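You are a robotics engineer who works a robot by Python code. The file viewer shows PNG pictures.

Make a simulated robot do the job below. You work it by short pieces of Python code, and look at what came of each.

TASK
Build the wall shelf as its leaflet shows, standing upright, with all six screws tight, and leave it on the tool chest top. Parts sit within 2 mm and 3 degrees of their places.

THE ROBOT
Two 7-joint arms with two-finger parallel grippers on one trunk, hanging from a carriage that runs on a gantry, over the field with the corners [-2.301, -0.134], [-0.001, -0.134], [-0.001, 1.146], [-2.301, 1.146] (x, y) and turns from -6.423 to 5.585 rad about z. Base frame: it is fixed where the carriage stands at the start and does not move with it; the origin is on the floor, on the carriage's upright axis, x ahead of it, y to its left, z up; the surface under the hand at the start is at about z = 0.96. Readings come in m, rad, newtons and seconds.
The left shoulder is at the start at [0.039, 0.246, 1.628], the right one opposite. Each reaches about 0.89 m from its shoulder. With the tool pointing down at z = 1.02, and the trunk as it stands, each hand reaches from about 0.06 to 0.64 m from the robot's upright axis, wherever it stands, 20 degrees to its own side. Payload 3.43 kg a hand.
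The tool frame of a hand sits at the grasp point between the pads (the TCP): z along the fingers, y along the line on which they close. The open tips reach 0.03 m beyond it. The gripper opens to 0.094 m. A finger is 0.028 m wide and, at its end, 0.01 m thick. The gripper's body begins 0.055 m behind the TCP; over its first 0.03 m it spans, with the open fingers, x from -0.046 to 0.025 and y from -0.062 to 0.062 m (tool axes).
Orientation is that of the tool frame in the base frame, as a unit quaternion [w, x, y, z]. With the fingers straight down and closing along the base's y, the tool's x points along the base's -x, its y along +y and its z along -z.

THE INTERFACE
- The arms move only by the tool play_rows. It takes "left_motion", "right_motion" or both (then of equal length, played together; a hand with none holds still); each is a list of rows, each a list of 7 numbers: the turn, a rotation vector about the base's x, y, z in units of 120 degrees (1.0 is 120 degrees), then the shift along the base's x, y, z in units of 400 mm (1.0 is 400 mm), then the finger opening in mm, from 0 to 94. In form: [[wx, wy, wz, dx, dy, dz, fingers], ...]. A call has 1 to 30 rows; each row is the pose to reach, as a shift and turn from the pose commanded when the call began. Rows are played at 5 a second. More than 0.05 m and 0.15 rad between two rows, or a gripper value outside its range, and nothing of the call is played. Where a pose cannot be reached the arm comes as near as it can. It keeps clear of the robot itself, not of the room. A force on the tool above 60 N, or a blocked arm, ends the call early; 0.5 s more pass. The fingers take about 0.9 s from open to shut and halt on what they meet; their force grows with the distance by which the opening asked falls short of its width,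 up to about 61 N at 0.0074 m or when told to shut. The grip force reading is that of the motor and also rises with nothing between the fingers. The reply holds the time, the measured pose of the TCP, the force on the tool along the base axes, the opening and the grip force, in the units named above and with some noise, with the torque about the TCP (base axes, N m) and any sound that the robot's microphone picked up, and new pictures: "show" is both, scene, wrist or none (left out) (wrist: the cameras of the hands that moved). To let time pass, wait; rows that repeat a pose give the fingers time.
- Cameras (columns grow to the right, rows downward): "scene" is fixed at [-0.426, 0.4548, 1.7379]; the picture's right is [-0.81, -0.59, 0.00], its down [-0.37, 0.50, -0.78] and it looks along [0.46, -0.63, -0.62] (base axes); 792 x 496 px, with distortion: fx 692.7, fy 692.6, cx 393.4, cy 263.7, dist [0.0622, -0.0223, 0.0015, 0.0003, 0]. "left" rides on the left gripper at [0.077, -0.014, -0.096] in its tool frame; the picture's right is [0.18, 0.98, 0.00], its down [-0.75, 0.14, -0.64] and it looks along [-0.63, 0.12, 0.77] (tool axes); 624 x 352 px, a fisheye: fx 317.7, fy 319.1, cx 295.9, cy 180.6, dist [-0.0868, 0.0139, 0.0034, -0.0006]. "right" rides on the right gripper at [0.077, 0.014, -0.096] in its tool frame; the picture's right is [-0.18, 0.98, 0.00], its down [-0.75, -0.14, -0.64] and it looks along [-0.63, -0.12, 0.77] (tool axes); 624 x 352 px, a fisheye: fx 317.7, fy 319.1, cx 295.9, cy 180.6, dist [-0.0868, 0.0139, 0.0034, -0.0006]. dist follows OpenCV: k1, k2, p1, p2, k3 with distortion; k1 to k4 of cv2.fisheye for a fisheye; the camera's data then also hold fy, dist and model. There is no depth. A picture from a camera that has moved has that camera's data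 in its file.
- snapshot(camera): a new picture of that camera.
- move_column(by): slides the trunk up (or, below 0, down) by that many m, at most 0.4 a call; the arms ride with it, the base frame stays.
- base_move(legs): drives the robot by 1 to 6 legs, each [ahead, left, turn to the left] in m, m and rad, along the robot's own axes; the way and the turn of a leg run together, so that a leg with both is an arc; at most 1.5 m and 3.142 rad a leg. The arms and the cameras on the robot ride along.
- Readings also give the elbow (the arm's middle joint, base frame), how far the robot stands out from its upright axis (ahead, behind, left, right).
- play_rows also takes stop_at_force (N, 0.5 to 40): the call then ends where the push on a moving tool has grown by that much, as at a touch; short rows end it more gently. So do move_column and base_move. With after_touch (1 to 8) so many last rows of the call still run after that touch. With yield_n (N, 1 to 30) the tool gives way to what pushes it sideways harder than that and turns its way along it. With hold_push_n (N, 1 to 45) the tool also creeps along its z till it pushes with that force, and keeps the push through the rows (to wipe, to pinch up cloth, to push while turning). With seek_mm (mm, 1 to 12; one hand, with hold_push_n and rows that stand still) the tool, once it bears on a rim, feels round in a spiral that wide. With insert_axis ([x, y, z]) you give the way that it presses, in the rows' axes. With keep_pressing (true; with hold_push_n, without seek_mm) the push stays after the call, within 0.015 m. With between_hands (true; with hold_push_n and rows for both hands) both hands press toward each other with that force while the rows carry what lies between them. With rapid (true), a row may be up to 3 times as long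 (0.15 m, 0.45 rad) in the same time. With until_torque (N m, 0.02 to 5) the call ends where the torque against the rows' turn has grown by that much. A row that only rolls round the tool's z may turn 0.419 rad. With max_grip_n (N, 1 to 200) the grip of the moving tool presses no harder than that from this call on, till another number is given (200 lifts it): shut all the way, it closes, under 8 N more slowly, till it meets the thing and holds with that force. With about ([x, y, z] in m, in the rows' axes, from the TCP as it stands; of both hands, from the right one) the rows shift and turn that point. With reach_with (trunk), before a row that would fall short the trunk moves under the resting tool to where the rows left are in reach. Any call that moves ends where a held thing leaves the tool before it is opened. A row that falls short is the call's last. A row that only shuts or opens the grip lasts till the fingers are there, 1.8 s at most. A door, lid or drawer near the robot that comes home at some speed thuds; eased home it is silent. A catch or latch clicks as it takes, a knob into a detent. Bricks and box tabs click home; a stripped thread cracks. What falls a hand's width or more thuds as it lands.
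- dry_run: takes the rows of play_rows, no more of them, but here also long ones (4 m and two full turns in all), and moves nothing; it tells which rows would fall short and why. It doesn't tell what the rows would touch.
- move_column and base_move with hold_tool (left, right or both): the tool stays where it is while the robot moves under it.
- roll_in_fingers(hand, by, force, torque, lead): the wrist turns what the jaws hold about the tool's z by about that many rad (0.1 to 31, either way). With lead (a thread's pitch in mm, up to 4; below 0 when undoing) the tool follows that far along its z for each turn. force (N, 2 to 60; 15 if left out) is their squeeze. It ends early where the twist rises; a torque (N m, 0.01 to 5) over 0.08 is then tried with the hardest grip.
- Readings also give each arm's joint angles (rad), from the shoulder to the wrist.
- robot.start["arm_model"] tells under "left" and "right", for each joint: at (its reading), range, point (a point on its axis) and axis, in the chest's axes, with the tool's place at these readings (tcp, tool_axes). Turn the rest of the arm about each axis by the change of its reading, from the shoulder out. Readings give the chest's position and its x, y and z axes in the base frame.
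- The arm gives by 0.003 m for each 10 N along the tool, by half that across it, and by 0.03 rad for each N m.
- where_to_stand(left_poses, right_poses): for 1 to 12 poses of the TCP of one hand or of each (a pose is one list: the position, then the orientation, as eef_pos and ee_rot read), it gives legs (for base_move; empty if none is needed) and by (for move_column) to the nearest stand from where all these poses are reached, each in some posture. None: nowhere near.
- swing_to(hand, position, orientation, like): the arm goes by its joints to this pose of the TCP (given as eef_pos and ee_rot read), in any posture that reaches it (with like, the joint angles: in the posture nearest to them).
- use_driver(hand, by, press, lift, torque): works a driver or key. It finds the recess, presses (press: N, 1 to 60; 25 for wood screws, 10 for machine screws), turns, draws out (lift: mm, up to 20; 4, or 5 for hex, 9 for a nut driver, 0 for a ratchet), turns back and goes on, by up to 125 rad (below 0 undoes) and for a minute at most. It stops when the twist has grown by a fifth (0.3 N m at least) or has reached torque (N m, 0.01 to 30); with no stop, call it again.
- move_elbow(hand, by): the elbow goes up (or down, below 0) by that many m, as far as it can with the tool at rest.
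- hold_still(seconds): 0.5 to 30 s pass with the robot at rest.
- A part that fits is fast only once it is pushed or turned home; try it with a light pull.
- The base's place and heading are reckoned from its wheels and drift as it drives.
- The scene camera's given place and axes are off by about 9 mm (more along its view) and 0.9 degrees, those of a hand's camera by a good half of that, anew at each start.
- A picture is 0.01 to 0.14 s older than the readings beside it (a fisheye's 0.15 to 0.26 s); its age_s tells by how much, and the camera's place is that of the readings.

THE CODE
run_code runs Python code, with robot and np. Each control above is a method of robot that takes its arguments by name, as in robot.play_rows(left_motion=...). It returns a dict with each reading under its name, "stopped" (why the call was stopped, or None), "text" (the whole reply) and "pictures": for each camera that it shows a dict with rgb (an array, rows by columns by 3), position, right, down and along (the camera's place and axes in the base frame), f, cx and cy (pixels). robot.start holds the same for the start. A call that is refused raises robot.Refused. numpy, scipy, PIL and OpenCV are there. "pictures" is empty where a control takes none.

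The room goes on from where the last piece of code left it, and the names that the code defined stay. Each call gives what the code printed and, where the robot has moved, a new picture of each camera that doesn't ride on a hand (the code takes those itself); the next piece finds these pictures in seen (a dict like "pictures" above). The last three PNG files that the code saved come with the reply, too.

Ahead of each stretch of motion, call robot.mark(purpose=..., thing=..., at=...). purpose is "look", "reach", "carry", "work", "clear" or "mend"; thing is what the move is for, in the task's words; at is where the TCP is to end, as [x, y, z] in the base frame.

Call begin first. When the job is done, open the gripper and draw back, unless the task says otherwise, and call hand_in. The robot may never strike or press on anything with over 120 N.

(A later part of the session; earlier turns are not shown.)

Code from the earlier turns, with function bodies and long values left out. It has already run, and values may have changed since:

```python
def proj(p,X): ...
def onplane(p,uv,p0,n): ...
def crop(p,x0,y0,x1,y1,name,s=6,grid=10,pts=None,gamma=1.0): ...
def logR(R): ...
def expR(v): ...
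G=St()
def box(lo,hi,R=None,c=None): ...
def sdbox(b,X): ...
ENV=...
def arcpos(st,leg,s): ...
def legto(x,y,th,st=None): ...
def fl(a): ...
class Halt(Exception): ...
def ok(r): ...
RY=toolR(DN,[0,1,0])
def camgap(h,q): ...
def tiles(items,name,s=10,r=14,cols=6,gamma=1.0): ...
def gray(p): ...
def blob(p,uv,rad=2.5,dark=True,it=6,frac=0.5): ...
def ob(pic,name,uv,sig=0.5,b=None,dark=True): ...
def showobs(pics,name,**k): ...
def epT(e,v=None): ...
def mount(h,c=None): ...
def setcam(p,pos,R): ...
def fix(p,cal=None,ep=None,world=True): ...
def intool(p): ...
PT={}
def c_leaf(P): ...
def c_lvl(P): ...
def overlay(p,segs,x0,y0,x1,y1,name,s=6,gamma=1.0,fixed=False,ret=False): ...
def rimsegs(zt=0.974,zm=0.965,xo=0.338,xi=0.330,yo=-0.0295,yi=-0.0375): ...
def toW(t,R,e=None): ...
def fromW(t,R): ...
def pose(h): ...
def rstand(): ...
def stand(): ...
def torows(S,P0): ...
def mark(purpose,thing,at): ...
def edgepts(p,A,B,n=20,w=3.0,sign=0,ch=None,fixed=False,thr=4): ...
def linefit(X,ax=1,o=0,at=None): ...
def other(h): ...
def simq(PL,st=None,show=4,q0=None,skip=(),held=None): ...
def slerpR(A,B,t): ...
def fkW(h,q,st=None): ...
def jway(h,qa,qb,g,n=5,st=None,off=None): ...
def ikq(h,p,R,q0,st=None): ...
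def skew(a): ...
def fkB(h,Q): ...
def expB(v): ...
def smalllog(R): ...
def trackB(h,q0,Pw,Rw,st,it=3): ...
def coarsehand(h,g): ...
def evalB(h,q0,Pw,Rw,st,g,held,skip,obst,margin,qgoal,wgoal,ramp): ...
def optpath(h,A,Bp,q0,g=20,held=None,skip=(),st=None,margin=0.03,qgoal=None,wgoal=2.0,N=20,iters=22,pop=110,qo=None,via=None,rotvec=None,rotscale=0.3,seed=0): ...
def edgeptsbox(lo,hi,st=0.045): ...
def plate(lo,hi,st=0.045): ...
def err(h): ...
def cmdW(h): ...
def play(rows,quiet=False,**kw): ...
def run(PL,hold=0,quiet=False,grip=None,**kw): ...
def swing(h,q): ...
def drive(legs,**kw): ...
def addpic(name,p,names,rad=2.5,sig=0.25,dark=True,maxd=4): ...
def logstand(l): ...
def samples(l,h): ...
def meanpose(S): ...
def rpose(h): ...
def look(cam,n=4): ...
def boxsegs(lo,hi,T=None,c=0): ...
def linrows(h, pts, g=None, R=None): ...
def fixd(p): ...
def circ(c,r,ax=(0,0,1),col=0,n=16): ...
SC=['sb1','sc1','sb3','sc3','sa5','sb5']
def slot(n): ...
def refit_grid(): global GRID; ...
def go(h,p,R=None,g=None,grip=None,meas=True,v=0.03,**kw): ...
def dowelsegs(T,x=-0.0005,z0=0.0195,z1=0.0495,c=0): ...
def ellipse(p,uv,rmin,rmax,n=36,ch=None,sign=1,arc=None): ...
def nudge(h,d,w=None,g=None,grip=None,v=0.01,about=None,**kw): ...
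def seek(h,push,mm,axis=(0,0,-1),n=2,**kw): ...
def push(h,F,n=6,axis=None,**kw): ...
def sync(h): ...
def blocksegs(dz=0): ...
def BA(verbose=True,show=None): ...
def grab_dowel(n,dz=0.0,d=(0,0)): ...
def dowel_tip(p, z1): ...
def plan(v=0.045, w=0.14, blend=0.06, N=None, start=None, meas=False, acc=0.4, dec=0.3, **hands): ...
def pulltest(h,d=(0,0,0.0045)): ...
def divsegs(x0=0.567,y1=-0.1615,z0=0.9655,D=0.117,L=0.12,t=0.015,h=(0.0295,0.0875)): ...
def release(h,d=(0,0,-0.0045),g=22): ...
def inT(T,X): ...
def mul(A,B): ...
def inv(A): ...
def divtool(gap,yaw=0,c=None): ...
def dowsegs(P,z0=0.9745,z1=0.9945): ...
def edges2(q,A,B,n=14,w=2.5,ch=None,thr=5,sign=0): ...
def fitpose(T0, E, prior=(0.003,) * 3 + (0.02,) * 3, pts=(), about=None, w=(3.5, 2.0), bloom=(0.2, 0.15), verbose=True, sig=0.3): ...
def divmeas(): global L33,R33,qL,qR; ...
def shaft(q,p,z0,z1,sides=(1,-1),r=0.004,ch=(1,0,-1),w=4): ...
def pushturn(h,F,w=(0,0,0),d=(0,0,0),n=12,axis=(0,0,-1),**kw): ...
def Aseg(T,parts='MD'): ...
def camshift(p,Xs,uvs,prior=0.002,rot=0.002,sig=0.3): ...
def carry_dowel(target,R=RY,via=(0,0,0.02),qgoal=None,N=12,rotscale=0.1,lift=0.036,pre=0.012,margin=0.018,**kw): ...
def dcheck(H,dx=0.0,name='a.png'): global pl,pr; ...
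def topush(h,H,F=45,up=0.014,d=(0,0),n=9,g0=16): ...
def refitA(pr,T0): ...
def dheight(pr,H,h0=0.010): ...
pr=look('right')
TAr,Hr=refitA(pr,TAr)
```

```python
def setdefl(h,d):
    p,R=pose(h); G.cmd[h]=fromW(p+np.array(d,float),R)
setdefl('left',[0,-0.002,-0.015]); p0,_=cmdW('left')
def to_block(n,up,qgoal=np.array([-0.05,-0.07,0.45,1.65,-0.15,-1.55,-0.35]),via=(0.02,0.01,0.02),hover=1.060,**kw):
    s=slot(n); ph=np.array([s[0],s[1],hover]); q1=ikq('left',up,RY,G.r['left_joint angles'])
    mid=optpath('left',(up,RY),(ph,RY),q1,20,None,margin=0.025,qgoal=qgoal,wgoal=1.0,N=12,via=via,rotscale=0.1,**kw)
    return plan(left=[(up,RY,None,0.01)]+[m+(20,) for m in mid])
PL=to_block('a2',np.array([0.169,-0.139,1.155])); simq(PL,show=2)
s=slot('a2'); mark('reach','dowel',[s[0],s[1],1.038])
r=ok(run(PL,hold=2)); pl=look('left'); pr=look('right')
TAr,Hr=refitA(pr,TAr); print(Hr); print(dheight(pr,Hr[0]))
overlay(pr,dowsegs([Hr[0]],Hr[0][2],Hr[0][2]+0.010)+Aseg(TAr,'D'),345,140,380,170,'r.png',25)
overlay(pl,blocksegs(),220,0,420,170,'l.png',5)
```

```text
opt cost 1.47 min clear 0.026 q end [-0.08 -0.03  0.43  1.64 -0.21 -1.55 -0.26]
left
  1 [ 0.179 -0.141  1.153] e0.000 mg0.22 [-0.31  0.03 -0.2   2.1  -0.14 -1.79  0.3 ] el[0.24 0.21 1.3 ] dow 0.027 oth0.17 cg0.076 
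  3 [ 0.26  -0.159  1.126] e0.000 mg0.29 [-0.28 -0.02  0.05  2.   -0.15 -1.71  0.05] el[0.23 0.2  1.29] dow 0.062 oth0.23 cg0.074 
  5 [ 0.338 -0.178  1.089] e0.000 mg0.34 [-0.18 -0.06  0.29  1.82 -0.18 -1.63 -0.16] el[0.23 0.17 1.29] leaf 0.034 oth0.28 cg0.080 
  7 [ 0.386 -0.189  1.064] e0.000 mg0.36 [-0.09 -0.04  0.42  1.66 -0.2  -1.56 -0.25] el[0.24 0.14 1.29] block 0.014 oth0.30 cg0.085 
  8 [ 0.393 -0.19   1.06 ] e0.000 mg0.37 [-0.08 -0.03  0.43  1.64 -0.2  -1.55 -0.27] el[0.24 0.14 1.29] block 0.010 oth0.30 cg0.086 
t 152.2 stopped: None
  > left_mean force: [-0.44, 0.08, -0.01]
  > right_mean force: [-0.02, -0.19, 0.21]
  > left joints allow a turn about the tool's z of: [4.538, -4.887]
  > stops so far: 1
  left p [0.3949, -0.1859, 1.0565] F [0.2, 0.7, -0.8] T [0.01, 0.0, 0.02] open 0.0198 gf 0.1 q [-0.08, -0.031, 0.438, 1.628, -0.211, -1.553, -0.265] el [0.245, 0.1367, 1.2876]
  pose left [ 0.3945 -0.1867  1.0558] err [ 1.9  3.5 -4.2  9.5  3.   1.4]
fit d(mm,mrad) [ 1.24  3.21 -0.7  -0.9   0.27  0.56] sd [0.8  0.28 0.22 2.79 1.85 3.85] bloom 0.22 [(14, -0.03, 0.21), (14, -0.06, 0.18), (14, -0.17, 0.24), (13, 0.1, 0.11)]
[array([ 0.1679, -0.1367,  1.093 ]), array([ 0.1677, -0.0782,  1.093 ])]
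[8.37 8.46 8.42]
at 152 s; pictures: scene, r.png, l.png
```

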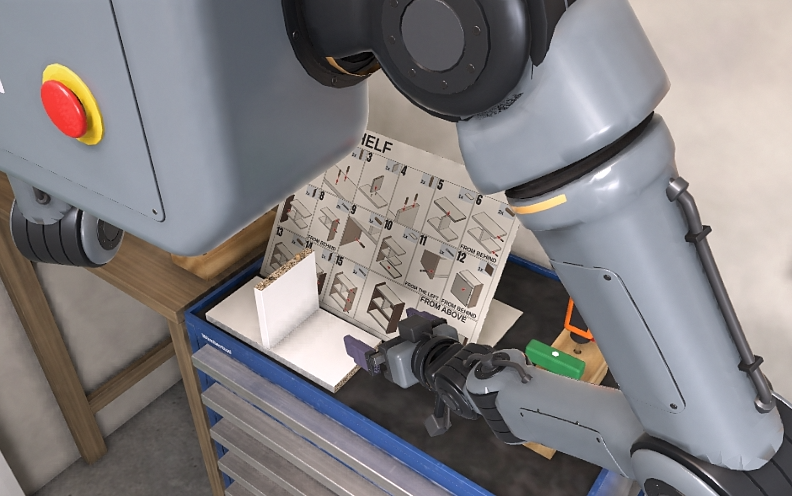

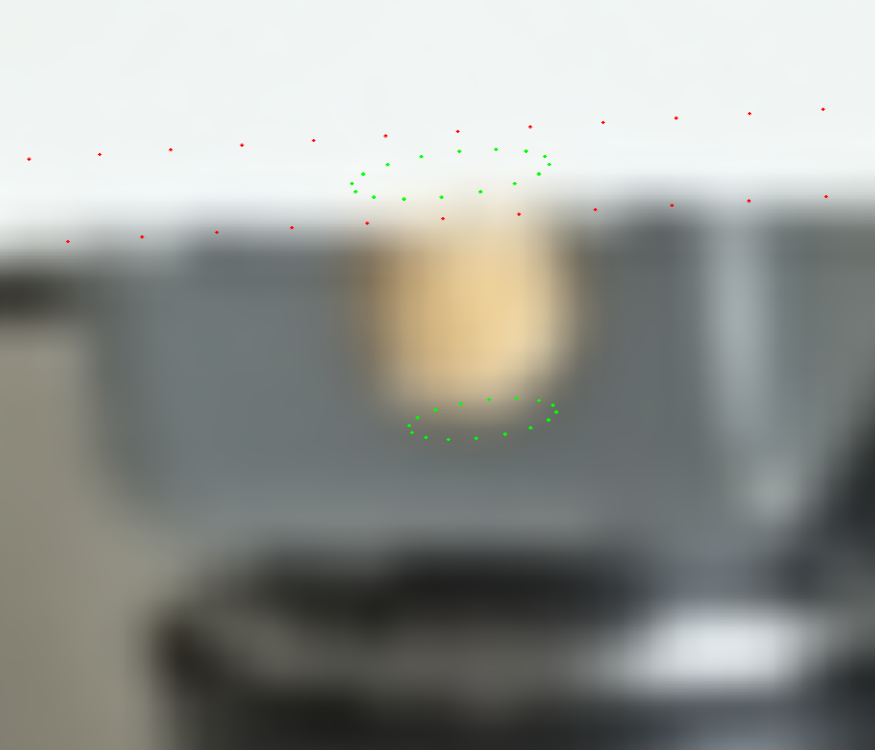

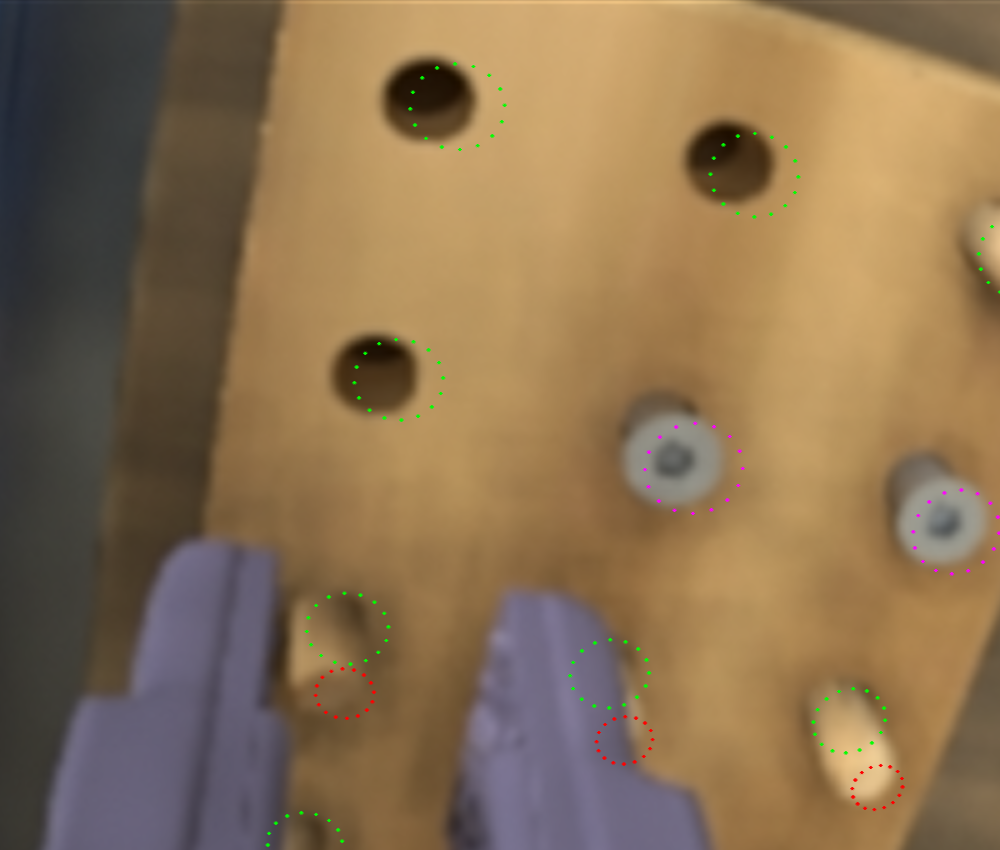

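```python
def blockfix(p,h='left',show=False):
    q=fix(p); g=gray(p); Xs=[];uvs=[]; qt=intool(p)
    cand=[(np.r_[slot(n)[:2],1.006],None,1) for n in G.empty]+[(PT[n],(-1,0,1.3),-1) for n in SC if n not in G.empty]
    for X,ch,sg in cand:
        u=proj(q,X)[0]; d=np.linalg.norm(X-q['position']); rp=0.0046*319/d
        if not(10<u[0]<614 and 10<u[1]<104) and not(10<u[1]<200 and (u[0]>368 or u[0]<235) and 10<u[0]<614) and not (u[0]>345 and 10<u[1]<104+0.9*(u[0]-345)): continue
        try:
            b=blob(p,u,rp*1.3,dark=True) if ch is None else u
            c,ax=ellipse(p,b,rp*0.55,rp*1.45,ch=ch,sign=sg)
        except Exception as e: continue
        if np.linalg.norm(c-u)<9 and 0.75<max(ax)/(2*rp)<1.3 and min(ax)/max(ax)>0.6: Xs.append(X); uvs.append(c)
    print(len(Xs),'marks'); x=camshift(p,np.array(Xs),np.array(uvs),sig=0.4); T=toW(*p['tool']); return T[0]+x[:3]+np.cross(x[3:],T[0]-q['position']),expR(x[3:])@T[1]
def grab_dowel(n,dz=0.0,d=(0,0),h='left',R=RY):
    p=look(h); pt,Rt=blockfix(p,h); G.cmd[h]=fromW(pt,Rt); print('true',pt,logR(Rt@R.T).round(4))
    s=slot(n); pd=np.array([s[0]+d[0],s[1]+d[1],1.0382+dz]); mark('reach','dowel',pd)
    r=ok(go(h,pd,R,20,grip=0,v=0.02,quiet=True,meas=False,hold=0)); G.held[h]=np.array([[0,0,0.05],[0,0,0.04]])
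    p=look(h); pt,Rt=blockfix(p,h); G.empty.append(n); G.pick=(pt,Rt); G.cmd[h]=fromW(pt,Rt)
    G.dw=Rt.T@(np.r_[s[:2],0.9897]-pt); print('gripped',r[h+'_opening'],'true',pt,logR(Rt@R.T).round(4),'dowel tip in tool',G.dw,'F',r[h+'_force']); return r
pt,Rt=blockfix(pl); print(pt,logR(Rt@RY.T))
```

```text
6 marks
shift [ 2.5  -0.36  0.2   0.93 -1.52 -7.57] sd [0.32 0.32 0.44 1.92 1.95 1.54] res [ 0.2  0.   0.5 -0.5  0.3 -0.5  0.  -0.2 -0.   1.  -1.4  0.1]
[ 0.3965 -0.1871  1.056 ] [ 0.0105  0.0014 -0.0062]
at 152 s; pictures: none, as the robot has not moved
```

```python
r=grab_dowel('a2',dz=-0.001)
tg=Hr[1]-G.dw[[1,0,2]]*[1,1,-1]+[0.002,-0.001,0.0055]; print(tg)
G.held['left']=np.array([G.dw,G.dw-[0,0,0.012]]); ENV['dow']=box([0.158,-0.168,0.90],[0.176,-0.044,1.096]); ENV['d1']=box([0.162,-0.143,1.0],[0.174,-0.131,1.105])
PL=carry_dowel(tg,via=(0.02,0.02,0.03),qgoal=np.array([-0.5,-0.05,-0.1,2.21,-0.58,-1.74,0.6]),wgoal=2.0)
simq(PL,show=2)
```

```text
6 marks
shift [ 2.5  -0.36  0.18  0.91 -1.52 -7.57] sd [0.32 0.32 0.44 1.92 1.95 1.54] res [ 0.3  0.   0.5 -0.5  0.3 -0.5 -0.  -0.2 -0.   1.  -1.4  0.1]
true [ 0.3965 -0.1871  1.056 ] [ 0.0104  0.0014 -0.0062]
1 marks
shift [ 2.93 -0.63  2.05 -0.19 -0.52  0.11] sd [1.02 0.79 1.61 1.98 1.98 1.99] res [0.1 0. ]
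gripped 0.0063 true [ 0.3918 -0.188   1.038 ] [-0.0016 -0.006   0.0076] dowel tip in tool [-0.0021  0.0004  0.0483] F [-0.4, -0.5, 0.4]
[ 0.1692 -0.0771  1.1468]
opt cost 1.91 min clear 0.037 q end [-0.5   0.05 -0.2   2.25 -0.28 -1.76  0.44]
left
  1 [ 0.392 -0.188  1.064] e0.000 mg0.37 [-0.09 -0.03  0.43  1.66 -0.21 -1.56 -0.25] el[0.24 0.14 1.29] block 0.014 oth0.30 cg0.085 | held block -0.004
  3 [ 0.351 -0.157  1.104] e0.000 mg0.24 [-0.18 -0.16  0.44  1.9  -0.23 -1.67 -0.28] el[0.2  0.17 1.29] block 0.055 oth0.29 cg0.077 | held block 0.046
  5 [ 0.286 -0.117  1.137] e0.000 mg0.21 [-0.38 -0.19  0.27  2.13 -0.24 -1.7  -0.13] el[0.18 0.23 1.3 ] d1 0.094 oth0.25 cg0.074 | held dow 0.109
  7 [ 0.214 -0.089  1.159] e0.000 mg0.26 [-0.51 -0.06 -0.02  2.25 -0.25 -1.74  0.2 ] el[0.22 0.27 1.32] dow 0.040 oth0.19 cg0.076 | held dow 0.040
  9 [ 0.169 -0.077  1.154] e0.000 mg0.26 [-0.5   0.06 -0.2   2.23 -0.28 -1.74  0.44] el[0.25 0.27 1.31] dow 0.028 oth0.15 cg0.085 | held dow 0.010
  10 [ 0.169 -0.077  1.147] e0.000 mg0.28 [-0.5   0.06 -0.21  2.21 -0.28 -1.72  0.45] el[0.25 0.27 1.31] dow 0.021 oth0.14 cg0.087 | held dow 0.003
at 155 s; pictures: scene
```

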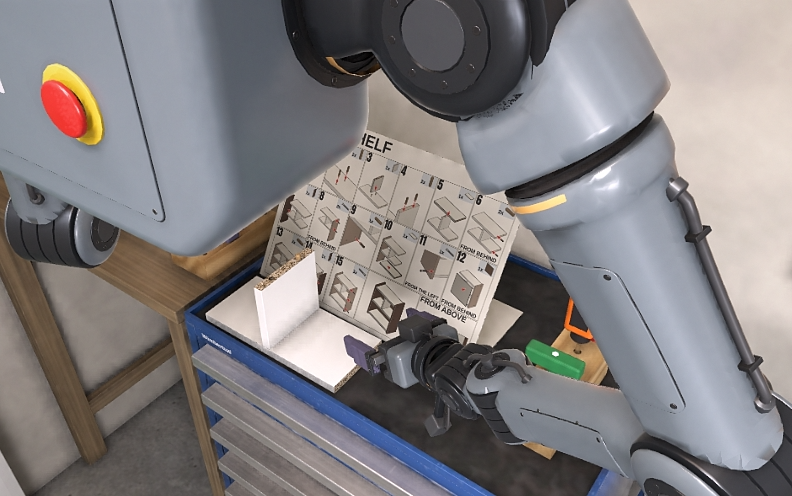

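```python
pl=look('left'); overlay(pl,blocksegs(),220,0,420,170,'l.png',5)
pR,RR=cmdW('right'); n=len(PL['left'][1]); PL['right']=((pR,RR,94),[(pR,RR,max(0,94-24*(i+1))) for i in range(n)])
mark('carry','dowel',tg)
r=ok(run(PL,hold=2))
pr=look('right'); crop(pr,320,110,470,200,'r.png',8)
dcheck(Hr[1])
```

```text
t 157.7 stopped: None
  > left_mean force: [0.09, -0.24, -0.01]
  > right_mean force: [0.01, -0.21, -0.06]
  > left joints allow a turn about the tool's z of: [1.92, -2.967]
  > right joints allow a turn about the tool's z of: [3.491, -3.84]
  > stops so far: 1
  left p [0.1676, -0.0754, 1.1466] F [0.5, 0.9, -0.3] T [0.01, 0.0, 0.01] open 0.0063 gf 60.9 q [-0.501, 0.066, -0.211, 2.217, -0.262, -1.716, 0.436] el [0.2514, 0.2773, 1.3165]
  right p [-0.0223, -0.1108, 1.061] F [0.2, 0.5, 0.4] T [0.02, 0.0, 0.03] open 0.0001 gf 45.3 q [0.042, 0.693, -1.175, 1.634, -0.03, 0.173, 0.298] el [-0.4445, 0.0906, 1.3486]
  pose left [ 0.1674 -0.0753  1.1464] err [-1.8  1.7 -0.4 -1.6  7.  -1.9]
  pose right [-0.0222 -0.1109  1.0613] err [-0.3  0.6 -0.7  0.6  0.6 -0.1]
shaft (array([-0.08, -1.  ,  0.  ]), array([0.39, 1.49])) (array([-0.08, -1.  ,  0.  ]), array([0.45, 1.62]))
tip [0.0017 0.0017 0.0018]
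at 158 s; pictures: scene, l.png, r.png, a.png
```

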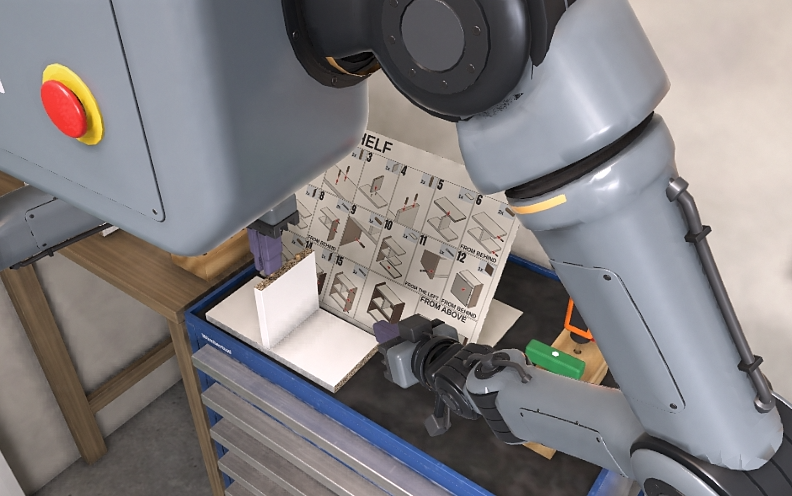

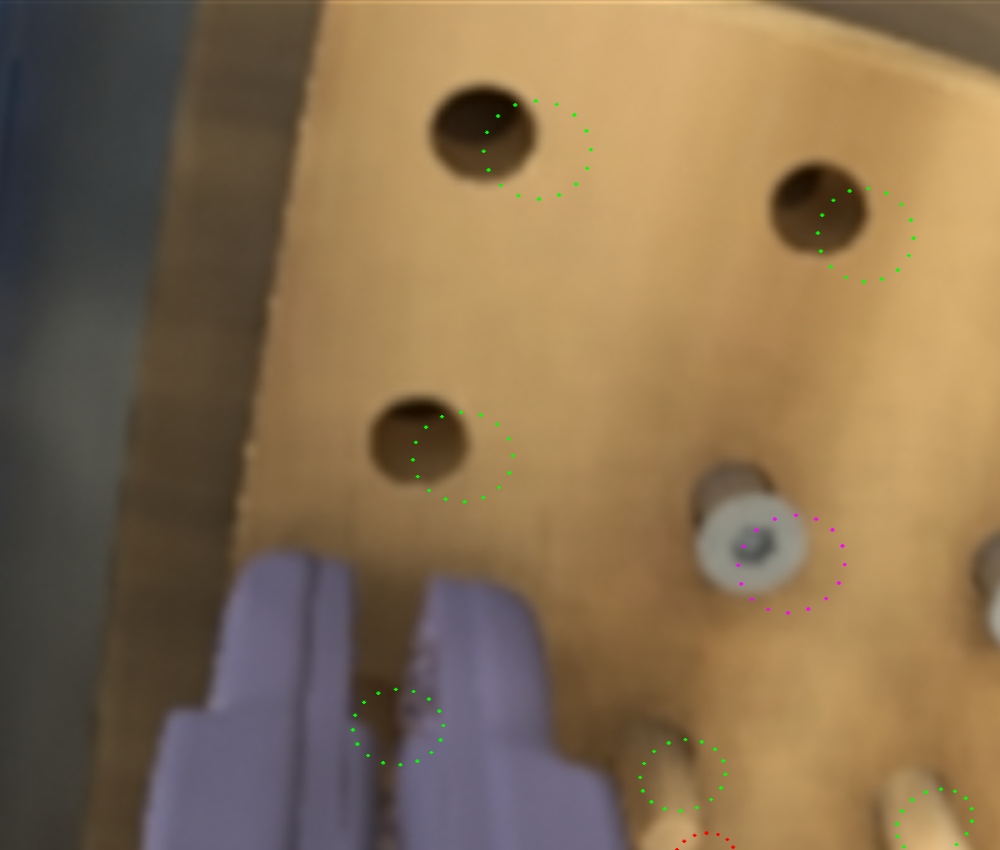

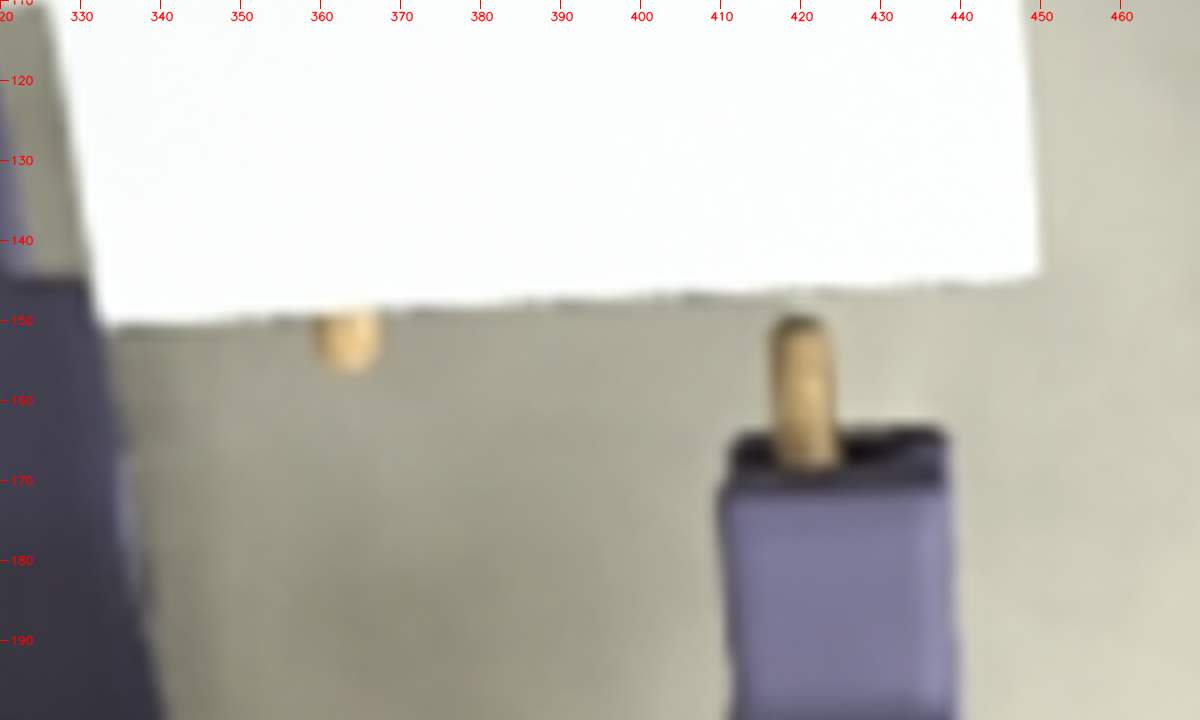

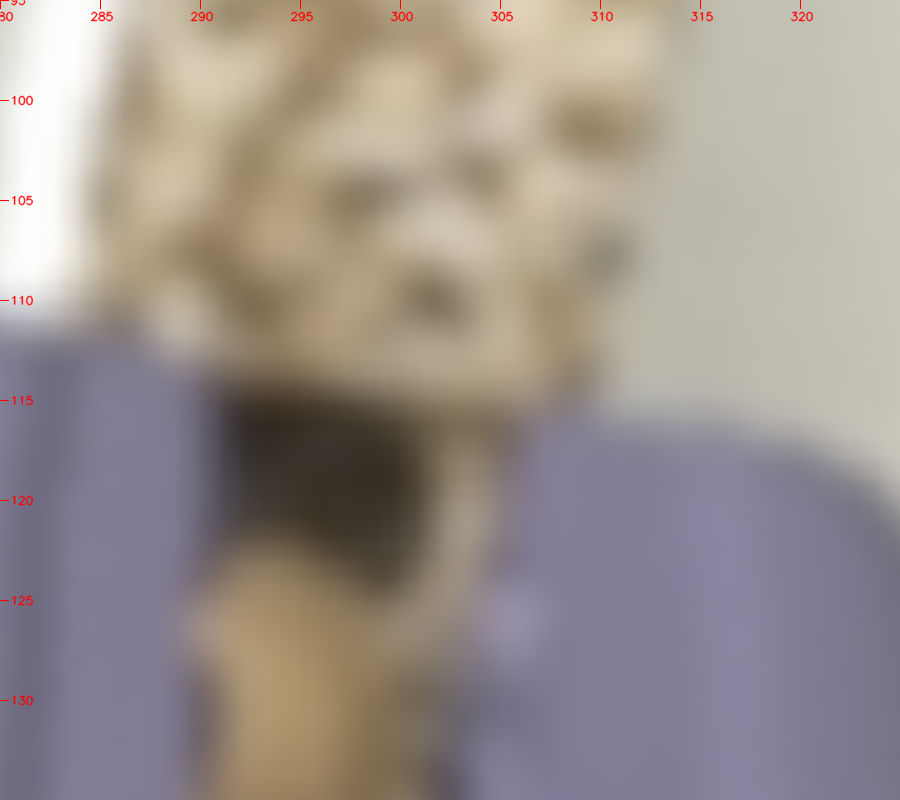

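```python
def refitA(pr,T0):
    qr=fix(pr); E=[(qr,[-.0075,0,.03],[-.0075,0,.10]),(qr,[-.0075,.117,.03],[-.0075,.117,.122]),(qr,[-.0075,.008,.1265],[-.0075,.113,.1265]),(qr,[-.13,0,.0075],[-.02,0,.0075])]
    T=fitpose(T0,E,prior=(0.001,0.003,0.003,0.003,0.002,0.004),about=(0,0.06,0.12)); return T,[T[0]+T[1]@np.array([0,y,0.1265]) for y in(0.02925,0.08775)]
TAr,Hr=refitA(pr,TAr); print(Hr); print('d1',dheight(pr,Hr[0]),shaft(fix(pr),Hr[0],Hr[0][2]+0.003,Hr[0][2]+0.006))
qr=fix(pr); H=Hr[1]; print(shaft(qr,H,H[2]+0.008,H[2]+0.018))
print('tip',onplane(qr,[[420,149.3]],H+[0.003,0,0],[1,0,0])-H)
qt=intool(pl)
for gap in(0.004,0.005):
    z=0.048+gap; print(gap,'hole right edge',onplane(qt,[[301.4,120.5]],[0,0,z],[0,0,1]),'top edge',onplane(qt,[[295.5,114.3]],[0,0,z],[0,0,1]),'board edges',onplane(qt,[[285.0,105],[311.8,105]],[0,0,z],[0,0,1]))
print('dowel apex',onplane(qt,[[293.5,122.3]],[0,0,0.047],[0,0,1]))
```

```text
fit d(mm,mrad) [ 0.01  0.37  0.25 -0.31 -0.12 -0.24] sd [0.64 0.22 0.21 2.13 1.82 3.68] bloom 0.24 [(14, 0.01, 0.17), (14, -0.03, 0.16), (14, -0.09, 0.22), (13, 0.07, 0.14)]
[array([ 0.1679, -0.1363,  1.0932]), array([ 0.1677, -0.0778,  1.0933])]
d1 [8.14 8.19 8.16] (array([-0.26, -0.96,  0.  ]), array([-0.11,  0.31]))
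(array([-0.07, -1.  ,  0.  ]), array([0.82, 1.92]))
tip [[ 0.003  -0.0014  0.006 ]]
0.004 hole right edge [[-0.0009  0.0044  0.052 ]] top edge [[0.0023 0.0005 0.052 ]] board edges [[ 0.007  -0.0061  0.052 ]
 [ 0.0096  0.0081  0.052 ]]
0.005 hole right edge [[-0.0015  0.0045  0.053 ]] top edge [[0.0018 0.0006 0.053 ]] board edges [[ 0.0065 -0.006   0.053 ]
 [ 0.0091  0.0082  0.053 ]]
dowel apex [[-0.     -0.0001  0.047 ]]
at 158 s; pictures: none, as the robot has not moved
```

```python
r=ok(nudge('left',[0.0002,0.0012,-0.0035],hold=2,quiet=True))
pr=look('right'); TAr,Hr=refitA(pr,TAr); H=Hr[1]; qr=fix(pr); print(shaft(qr,H,H[2]+0.006,H[2]+0.016))
pl=look('left'); crop(pl,280,95,325,135,'a.png',20,grid=5,gamma=0.8); crop(pr,390,130,450,180,'r.png',14)
```

```text
fit d(mm,mrad) [ 0.08 -0.09  0.01 -0.02 -0.18 -0.12] sd [0.64 0.22 0.21 2.11 1.83 3.67] bloom 0.22 [(14, 0.01, 0.19), (14, -0.01, 0.17), (14, -0.01, 0.24), (13, 0.07, 0.12)]
(array([-0.07, -1.  ,  0.  ]), array([-0.05,  0.85]))
at 158 s; pictures: scene, a.png, r.png
```

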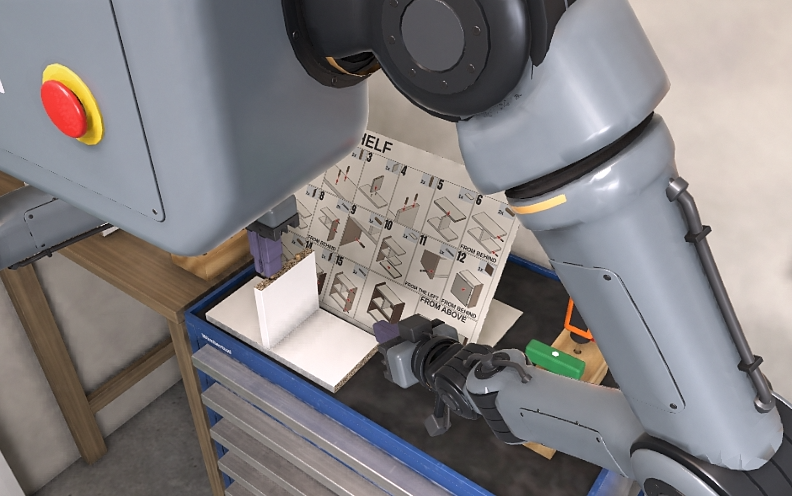

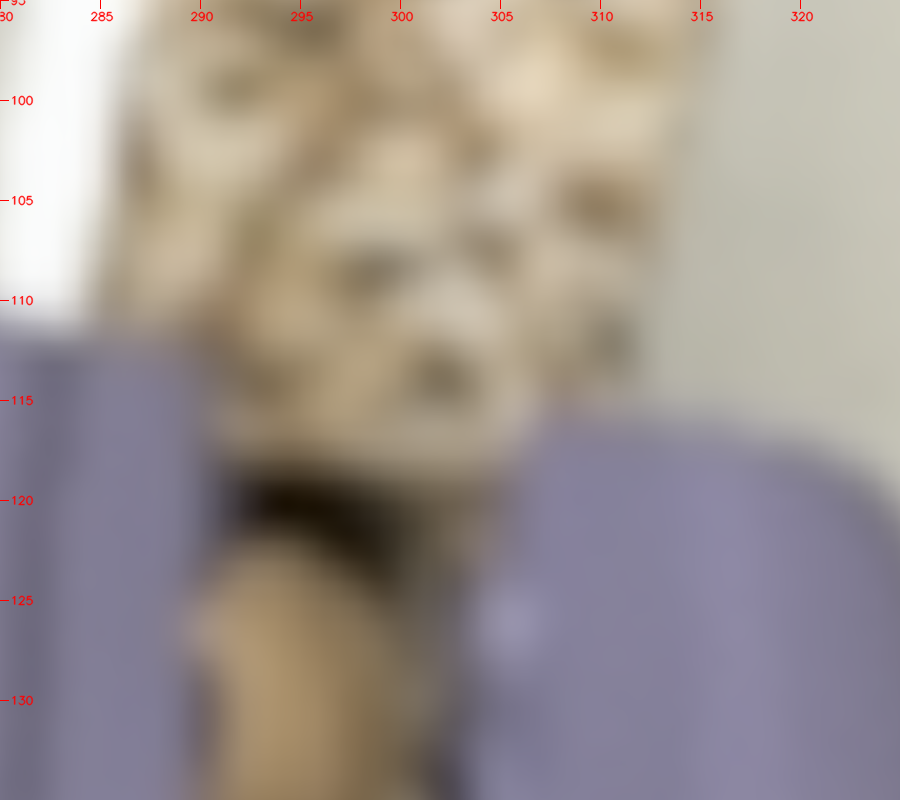

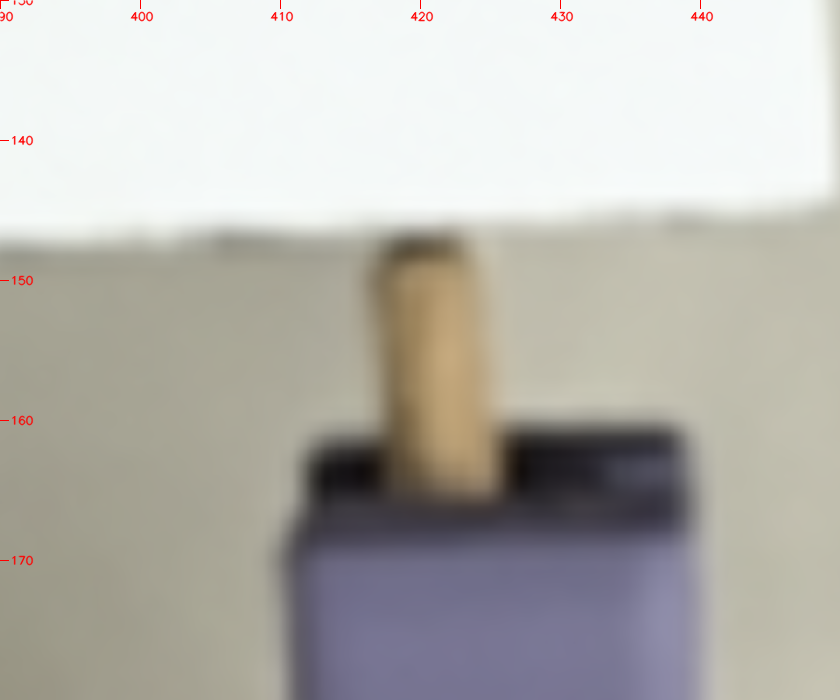

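```python
mark('work','dowel',H+[0,0.002,0.039])
r=seek('left',18,2)
pr=look('right'); crop(pr,390,130,450,180,'r.png',14)
pl=look('left'); crop(pl,280,95,325,135,'a.png',20,grid=5,gamma=0.8)
```

```text
t 161.8 stopped: stopped in row 2 (left hand): it sank and bears again, or is held from two sides; the commanded pose is now the measured one
  > left_mean force: [0.22, 1.12, 6.98]
  > right_mean force: [-0.06, -0.08, -0.06]
  > left joints allow a turn about the tool's z of: [2.443, -3.316]
  > the left tool went since the first touch: [-0.0011, 0.0009, -0.0101]
  > stops so far: 1
  > stopped in row 2 (left hand): it sank and bears again, or is held from two sides; the commanded pose is now the measured one
  left p [0.1663, -0.0737, 1.1266] F [-0.6, 0.1, -2.5] T [0.05, 0.03, 0.01] open 0.0063 gf 60.8 q [-0.494, 0.103, -0.236, 2.164, -0.26, -1.663, 0.475] el [0.2624, 0.2731, 1.3153]
  moved [ -1.2   1.  -17.1] now [ 0.1663 -0.0738  1.1265]
at 162 s; pictures: scene, r.png, a.png
```

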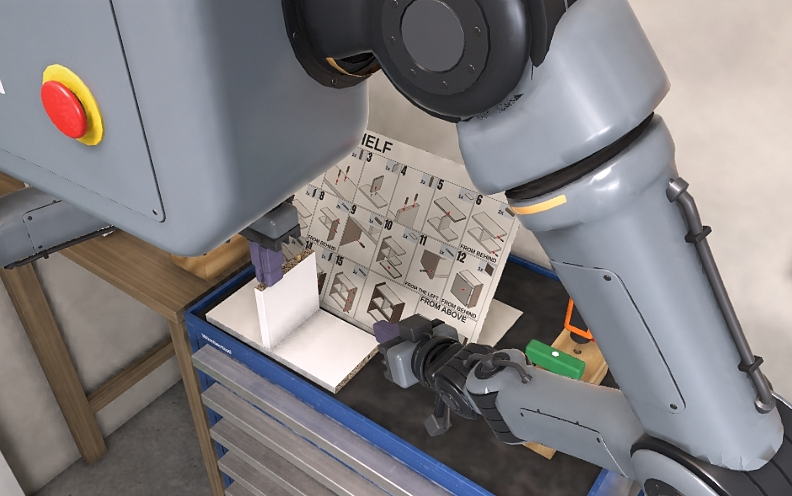

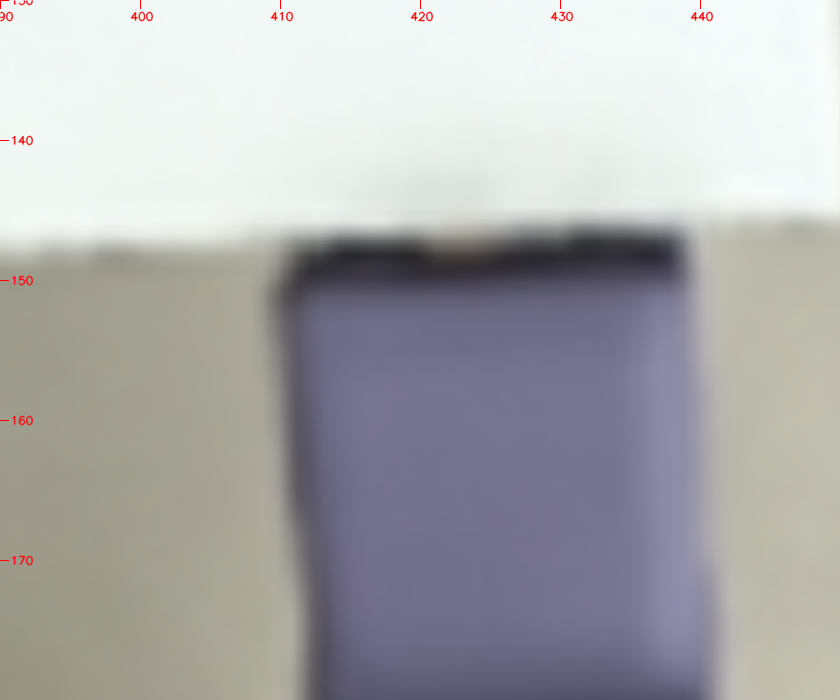

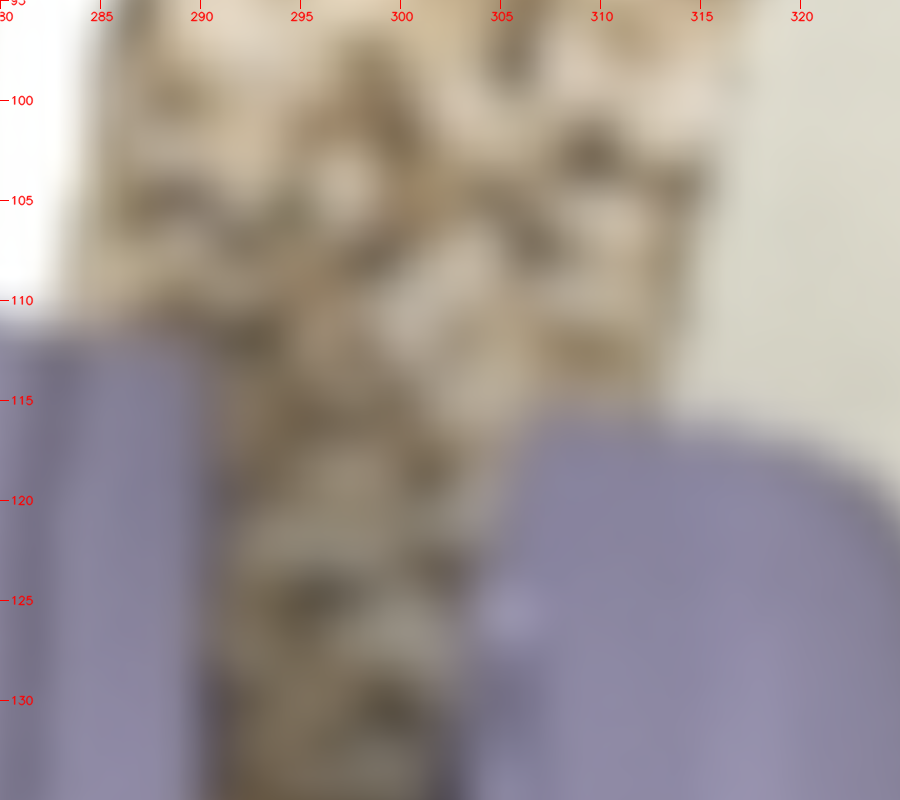

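```python
def overtop(h,up,d=(0,0),g0=16):
    p0,R0_=cmdW(h); G.held[h]=None; p1=p0+[d[0],d[1],up]
    return ok(run({h:((p0,R0_,G.grip[h]),[(p0+[0,0,0.0005],R0_,g0),(p0+[0,0,up*0.6],R0_,g0),(p1,R0_,g0),(p1,R0_,0)])},quiet=True))
r=overtop('left',0.0245,d=(0.0005,-0.003))
pr=look('right'); crop(pr,390,130,450,190,'r.png',14); TAr,Hr=refitA(pr,TAr); print(pose('left')[0]-Hr[1])
```

```text
fit d(mm,mrad) [-0.51  0.4  -0.08 -1.14  0.12 -0.44] sd [0.78 0.25 0.22 2.36 1.83 3.74] bloom 0.29 [(14, 0.08, 0.21), (14, -0.07, 0.17), (14, -0.06, 0.2), (13, 0.03, 0.08)]
[-0.0002  0.0001  0.0598]
at 164 s; pictures: scene, r.png
```

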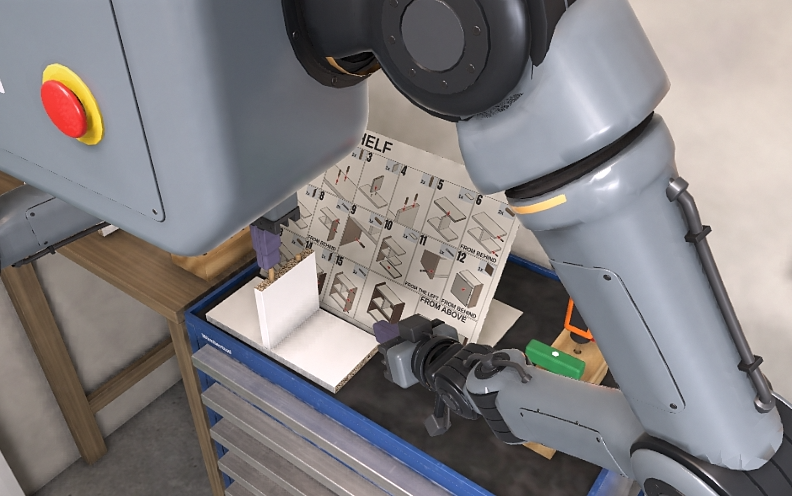

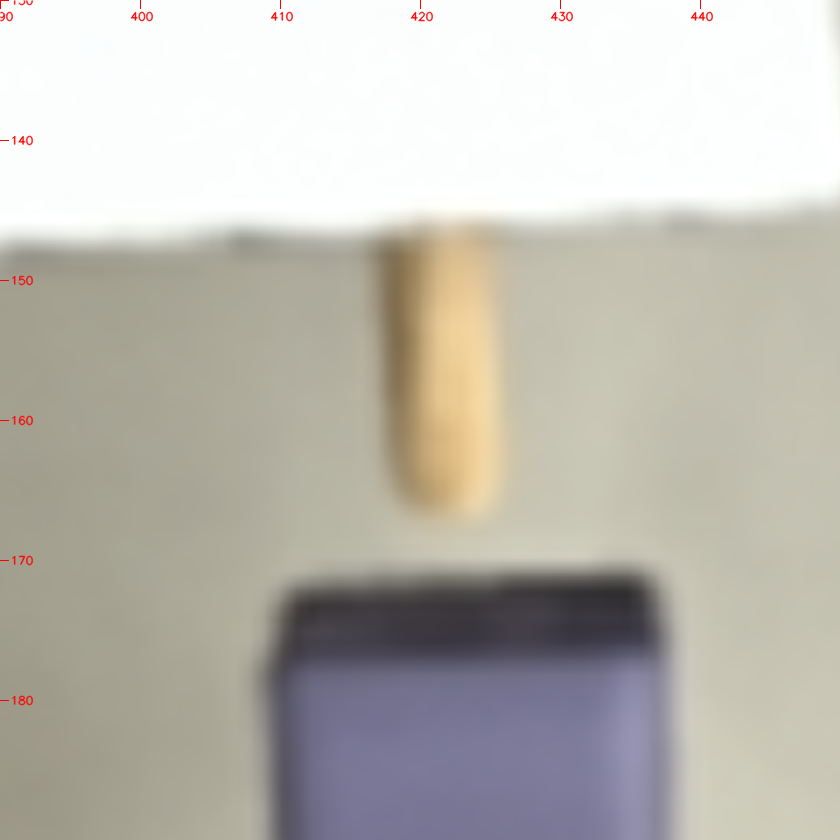

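```python
p0,_=cmdW('left')
r=ok(run(linrows('left',[(p0+[0,0,-0.007],0.007),(p0+[0,0.004,-0.036],0.005)]),hold=3))
pr=look('right'); TAr,Hr=refitA(pr,TAr); print(Hr,'d1',dheight(pr,Hr[0]),'d2',dheight(pr,Hr[1])); crop(pr,350,130,450,180,'r.png',12)
```

```text
t 166.2 stopped: None
  > left_mean force: [0.9, 5.81, 44.22]
  > right_mean force: [-0.2, -0.02, -0.29]
  > left joints allow a turn about the tool's z of: [2.618, -3.316]
  > stops so far: 1
  left p [0.1668, -0.0776, 1.1327] F [0.9, 6.0, 43.2] T [0.13, -0.09, 0.04] open 0.0 gf 47.0 q [-0.492, 0.105, -0.241, 2.178, -0.253, -1.672, 0.475] el [0.2625, 0.2741, 1.3148]
  pose left [ 0.1666 -0.0769  1.1329] err [-0.2 -4.1 17.9 -8.7  0.4  1.4]
fit d(mm,mrad) [-0.32  0.38  0.81 -0.58  0.01 -0.35] sd [0.69 0.23 0.22 2.19 1.81 3.71] bloom 0.26 [(14, 0.04, 0.18), (14, -0.08, 0.18), (14, -0.01, 0.26), (13, 0.02, 0.09)]
[array([ 0.1672, -0.1356,  1.094 ]), array([ 0.167 , -0.0771,  1.094 ])] d1 [8.18 8.26 8.23] d2 [9.65 9.66 9.67]
at 166 s; pictures: scene, r.png
```

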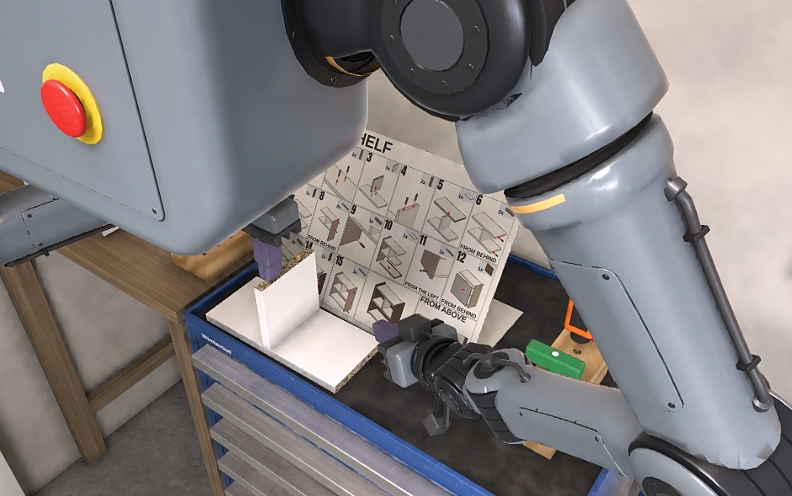

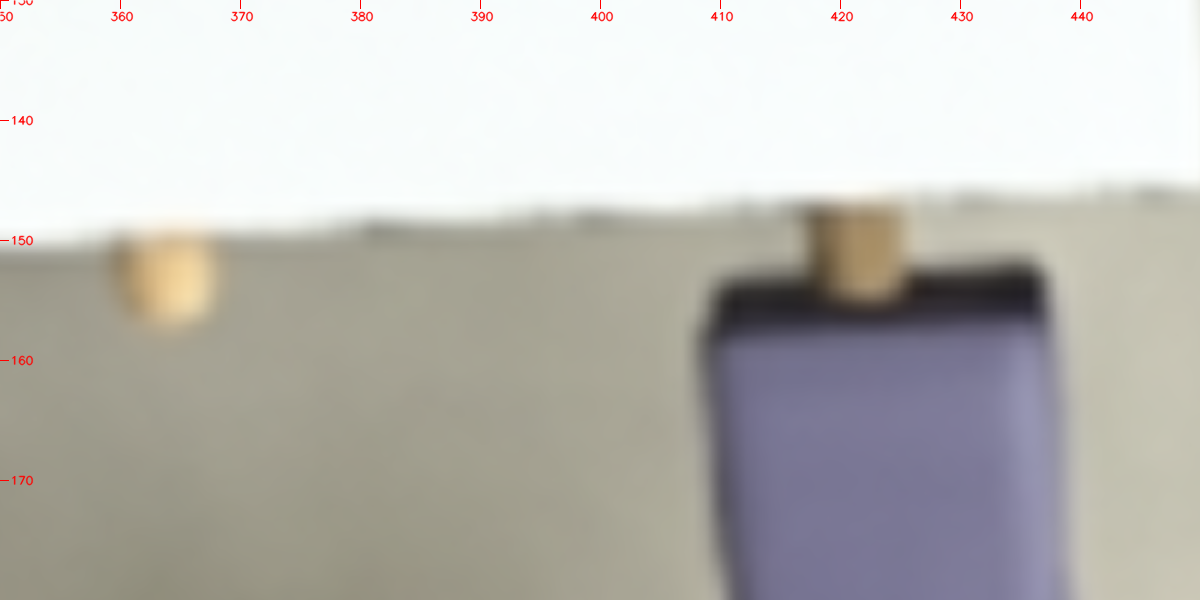

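```python
r=ok(nudge('left',[0,0.001,-0.003],hold=2))
pr=look('right'); TAr,Hr=refitA(pr,TAr); print(Hr,'d1',dheight(pr,Hr[0]),'d2',dheight(pr,Hr[1])); crop(pr,350,130,450,180,'r.png',12)
```

```text
t 167.0 stopped: None
  > left_mean force: [1.58, 2.37, 47.3]
  > right_mean force: [0.08, 0.07, 0.13]
  > left joints allow a turn about the tool's z of: [2.793, -3.316]
  > stops so far: 1
  left p [0.1671, -0.0775, 1.132] F [2.3, 2.8, 46.4] T [0.03, -0.01, 0.0] open 0.0 gf 46.3 q [-0.492, 0.106, -0.241, 2.176, -0.253, -1.663, 0.475] el [0.2613, 0.2732, 1.3147]
  pose left [ 0.1663 -0.0777  1.1322] err [ -0.5  -5.9  20.1 -13.3   3.2   0.2]
fit d(mm,mrad) [-0.8  -0.24 -0.19 -0.42  0.92  0.79] sd [0.91 0.26 0.23 2.27 2.22 3.9 ] bloom 0.33 [(13, 0.08, 0.17), (14, -0.1, 0.19), (14, -0.08, 0.25), (14, -0.01, 0.15)]
[array([ 0.1664, -0.1359,  1.0938]), array([ 0.1662, -0.0774,  1.0938])] d1 [8.18 8.22 8.16] d2 [9.38 9.33 9.22]
at 167 s; pictures: scene, r.png
```

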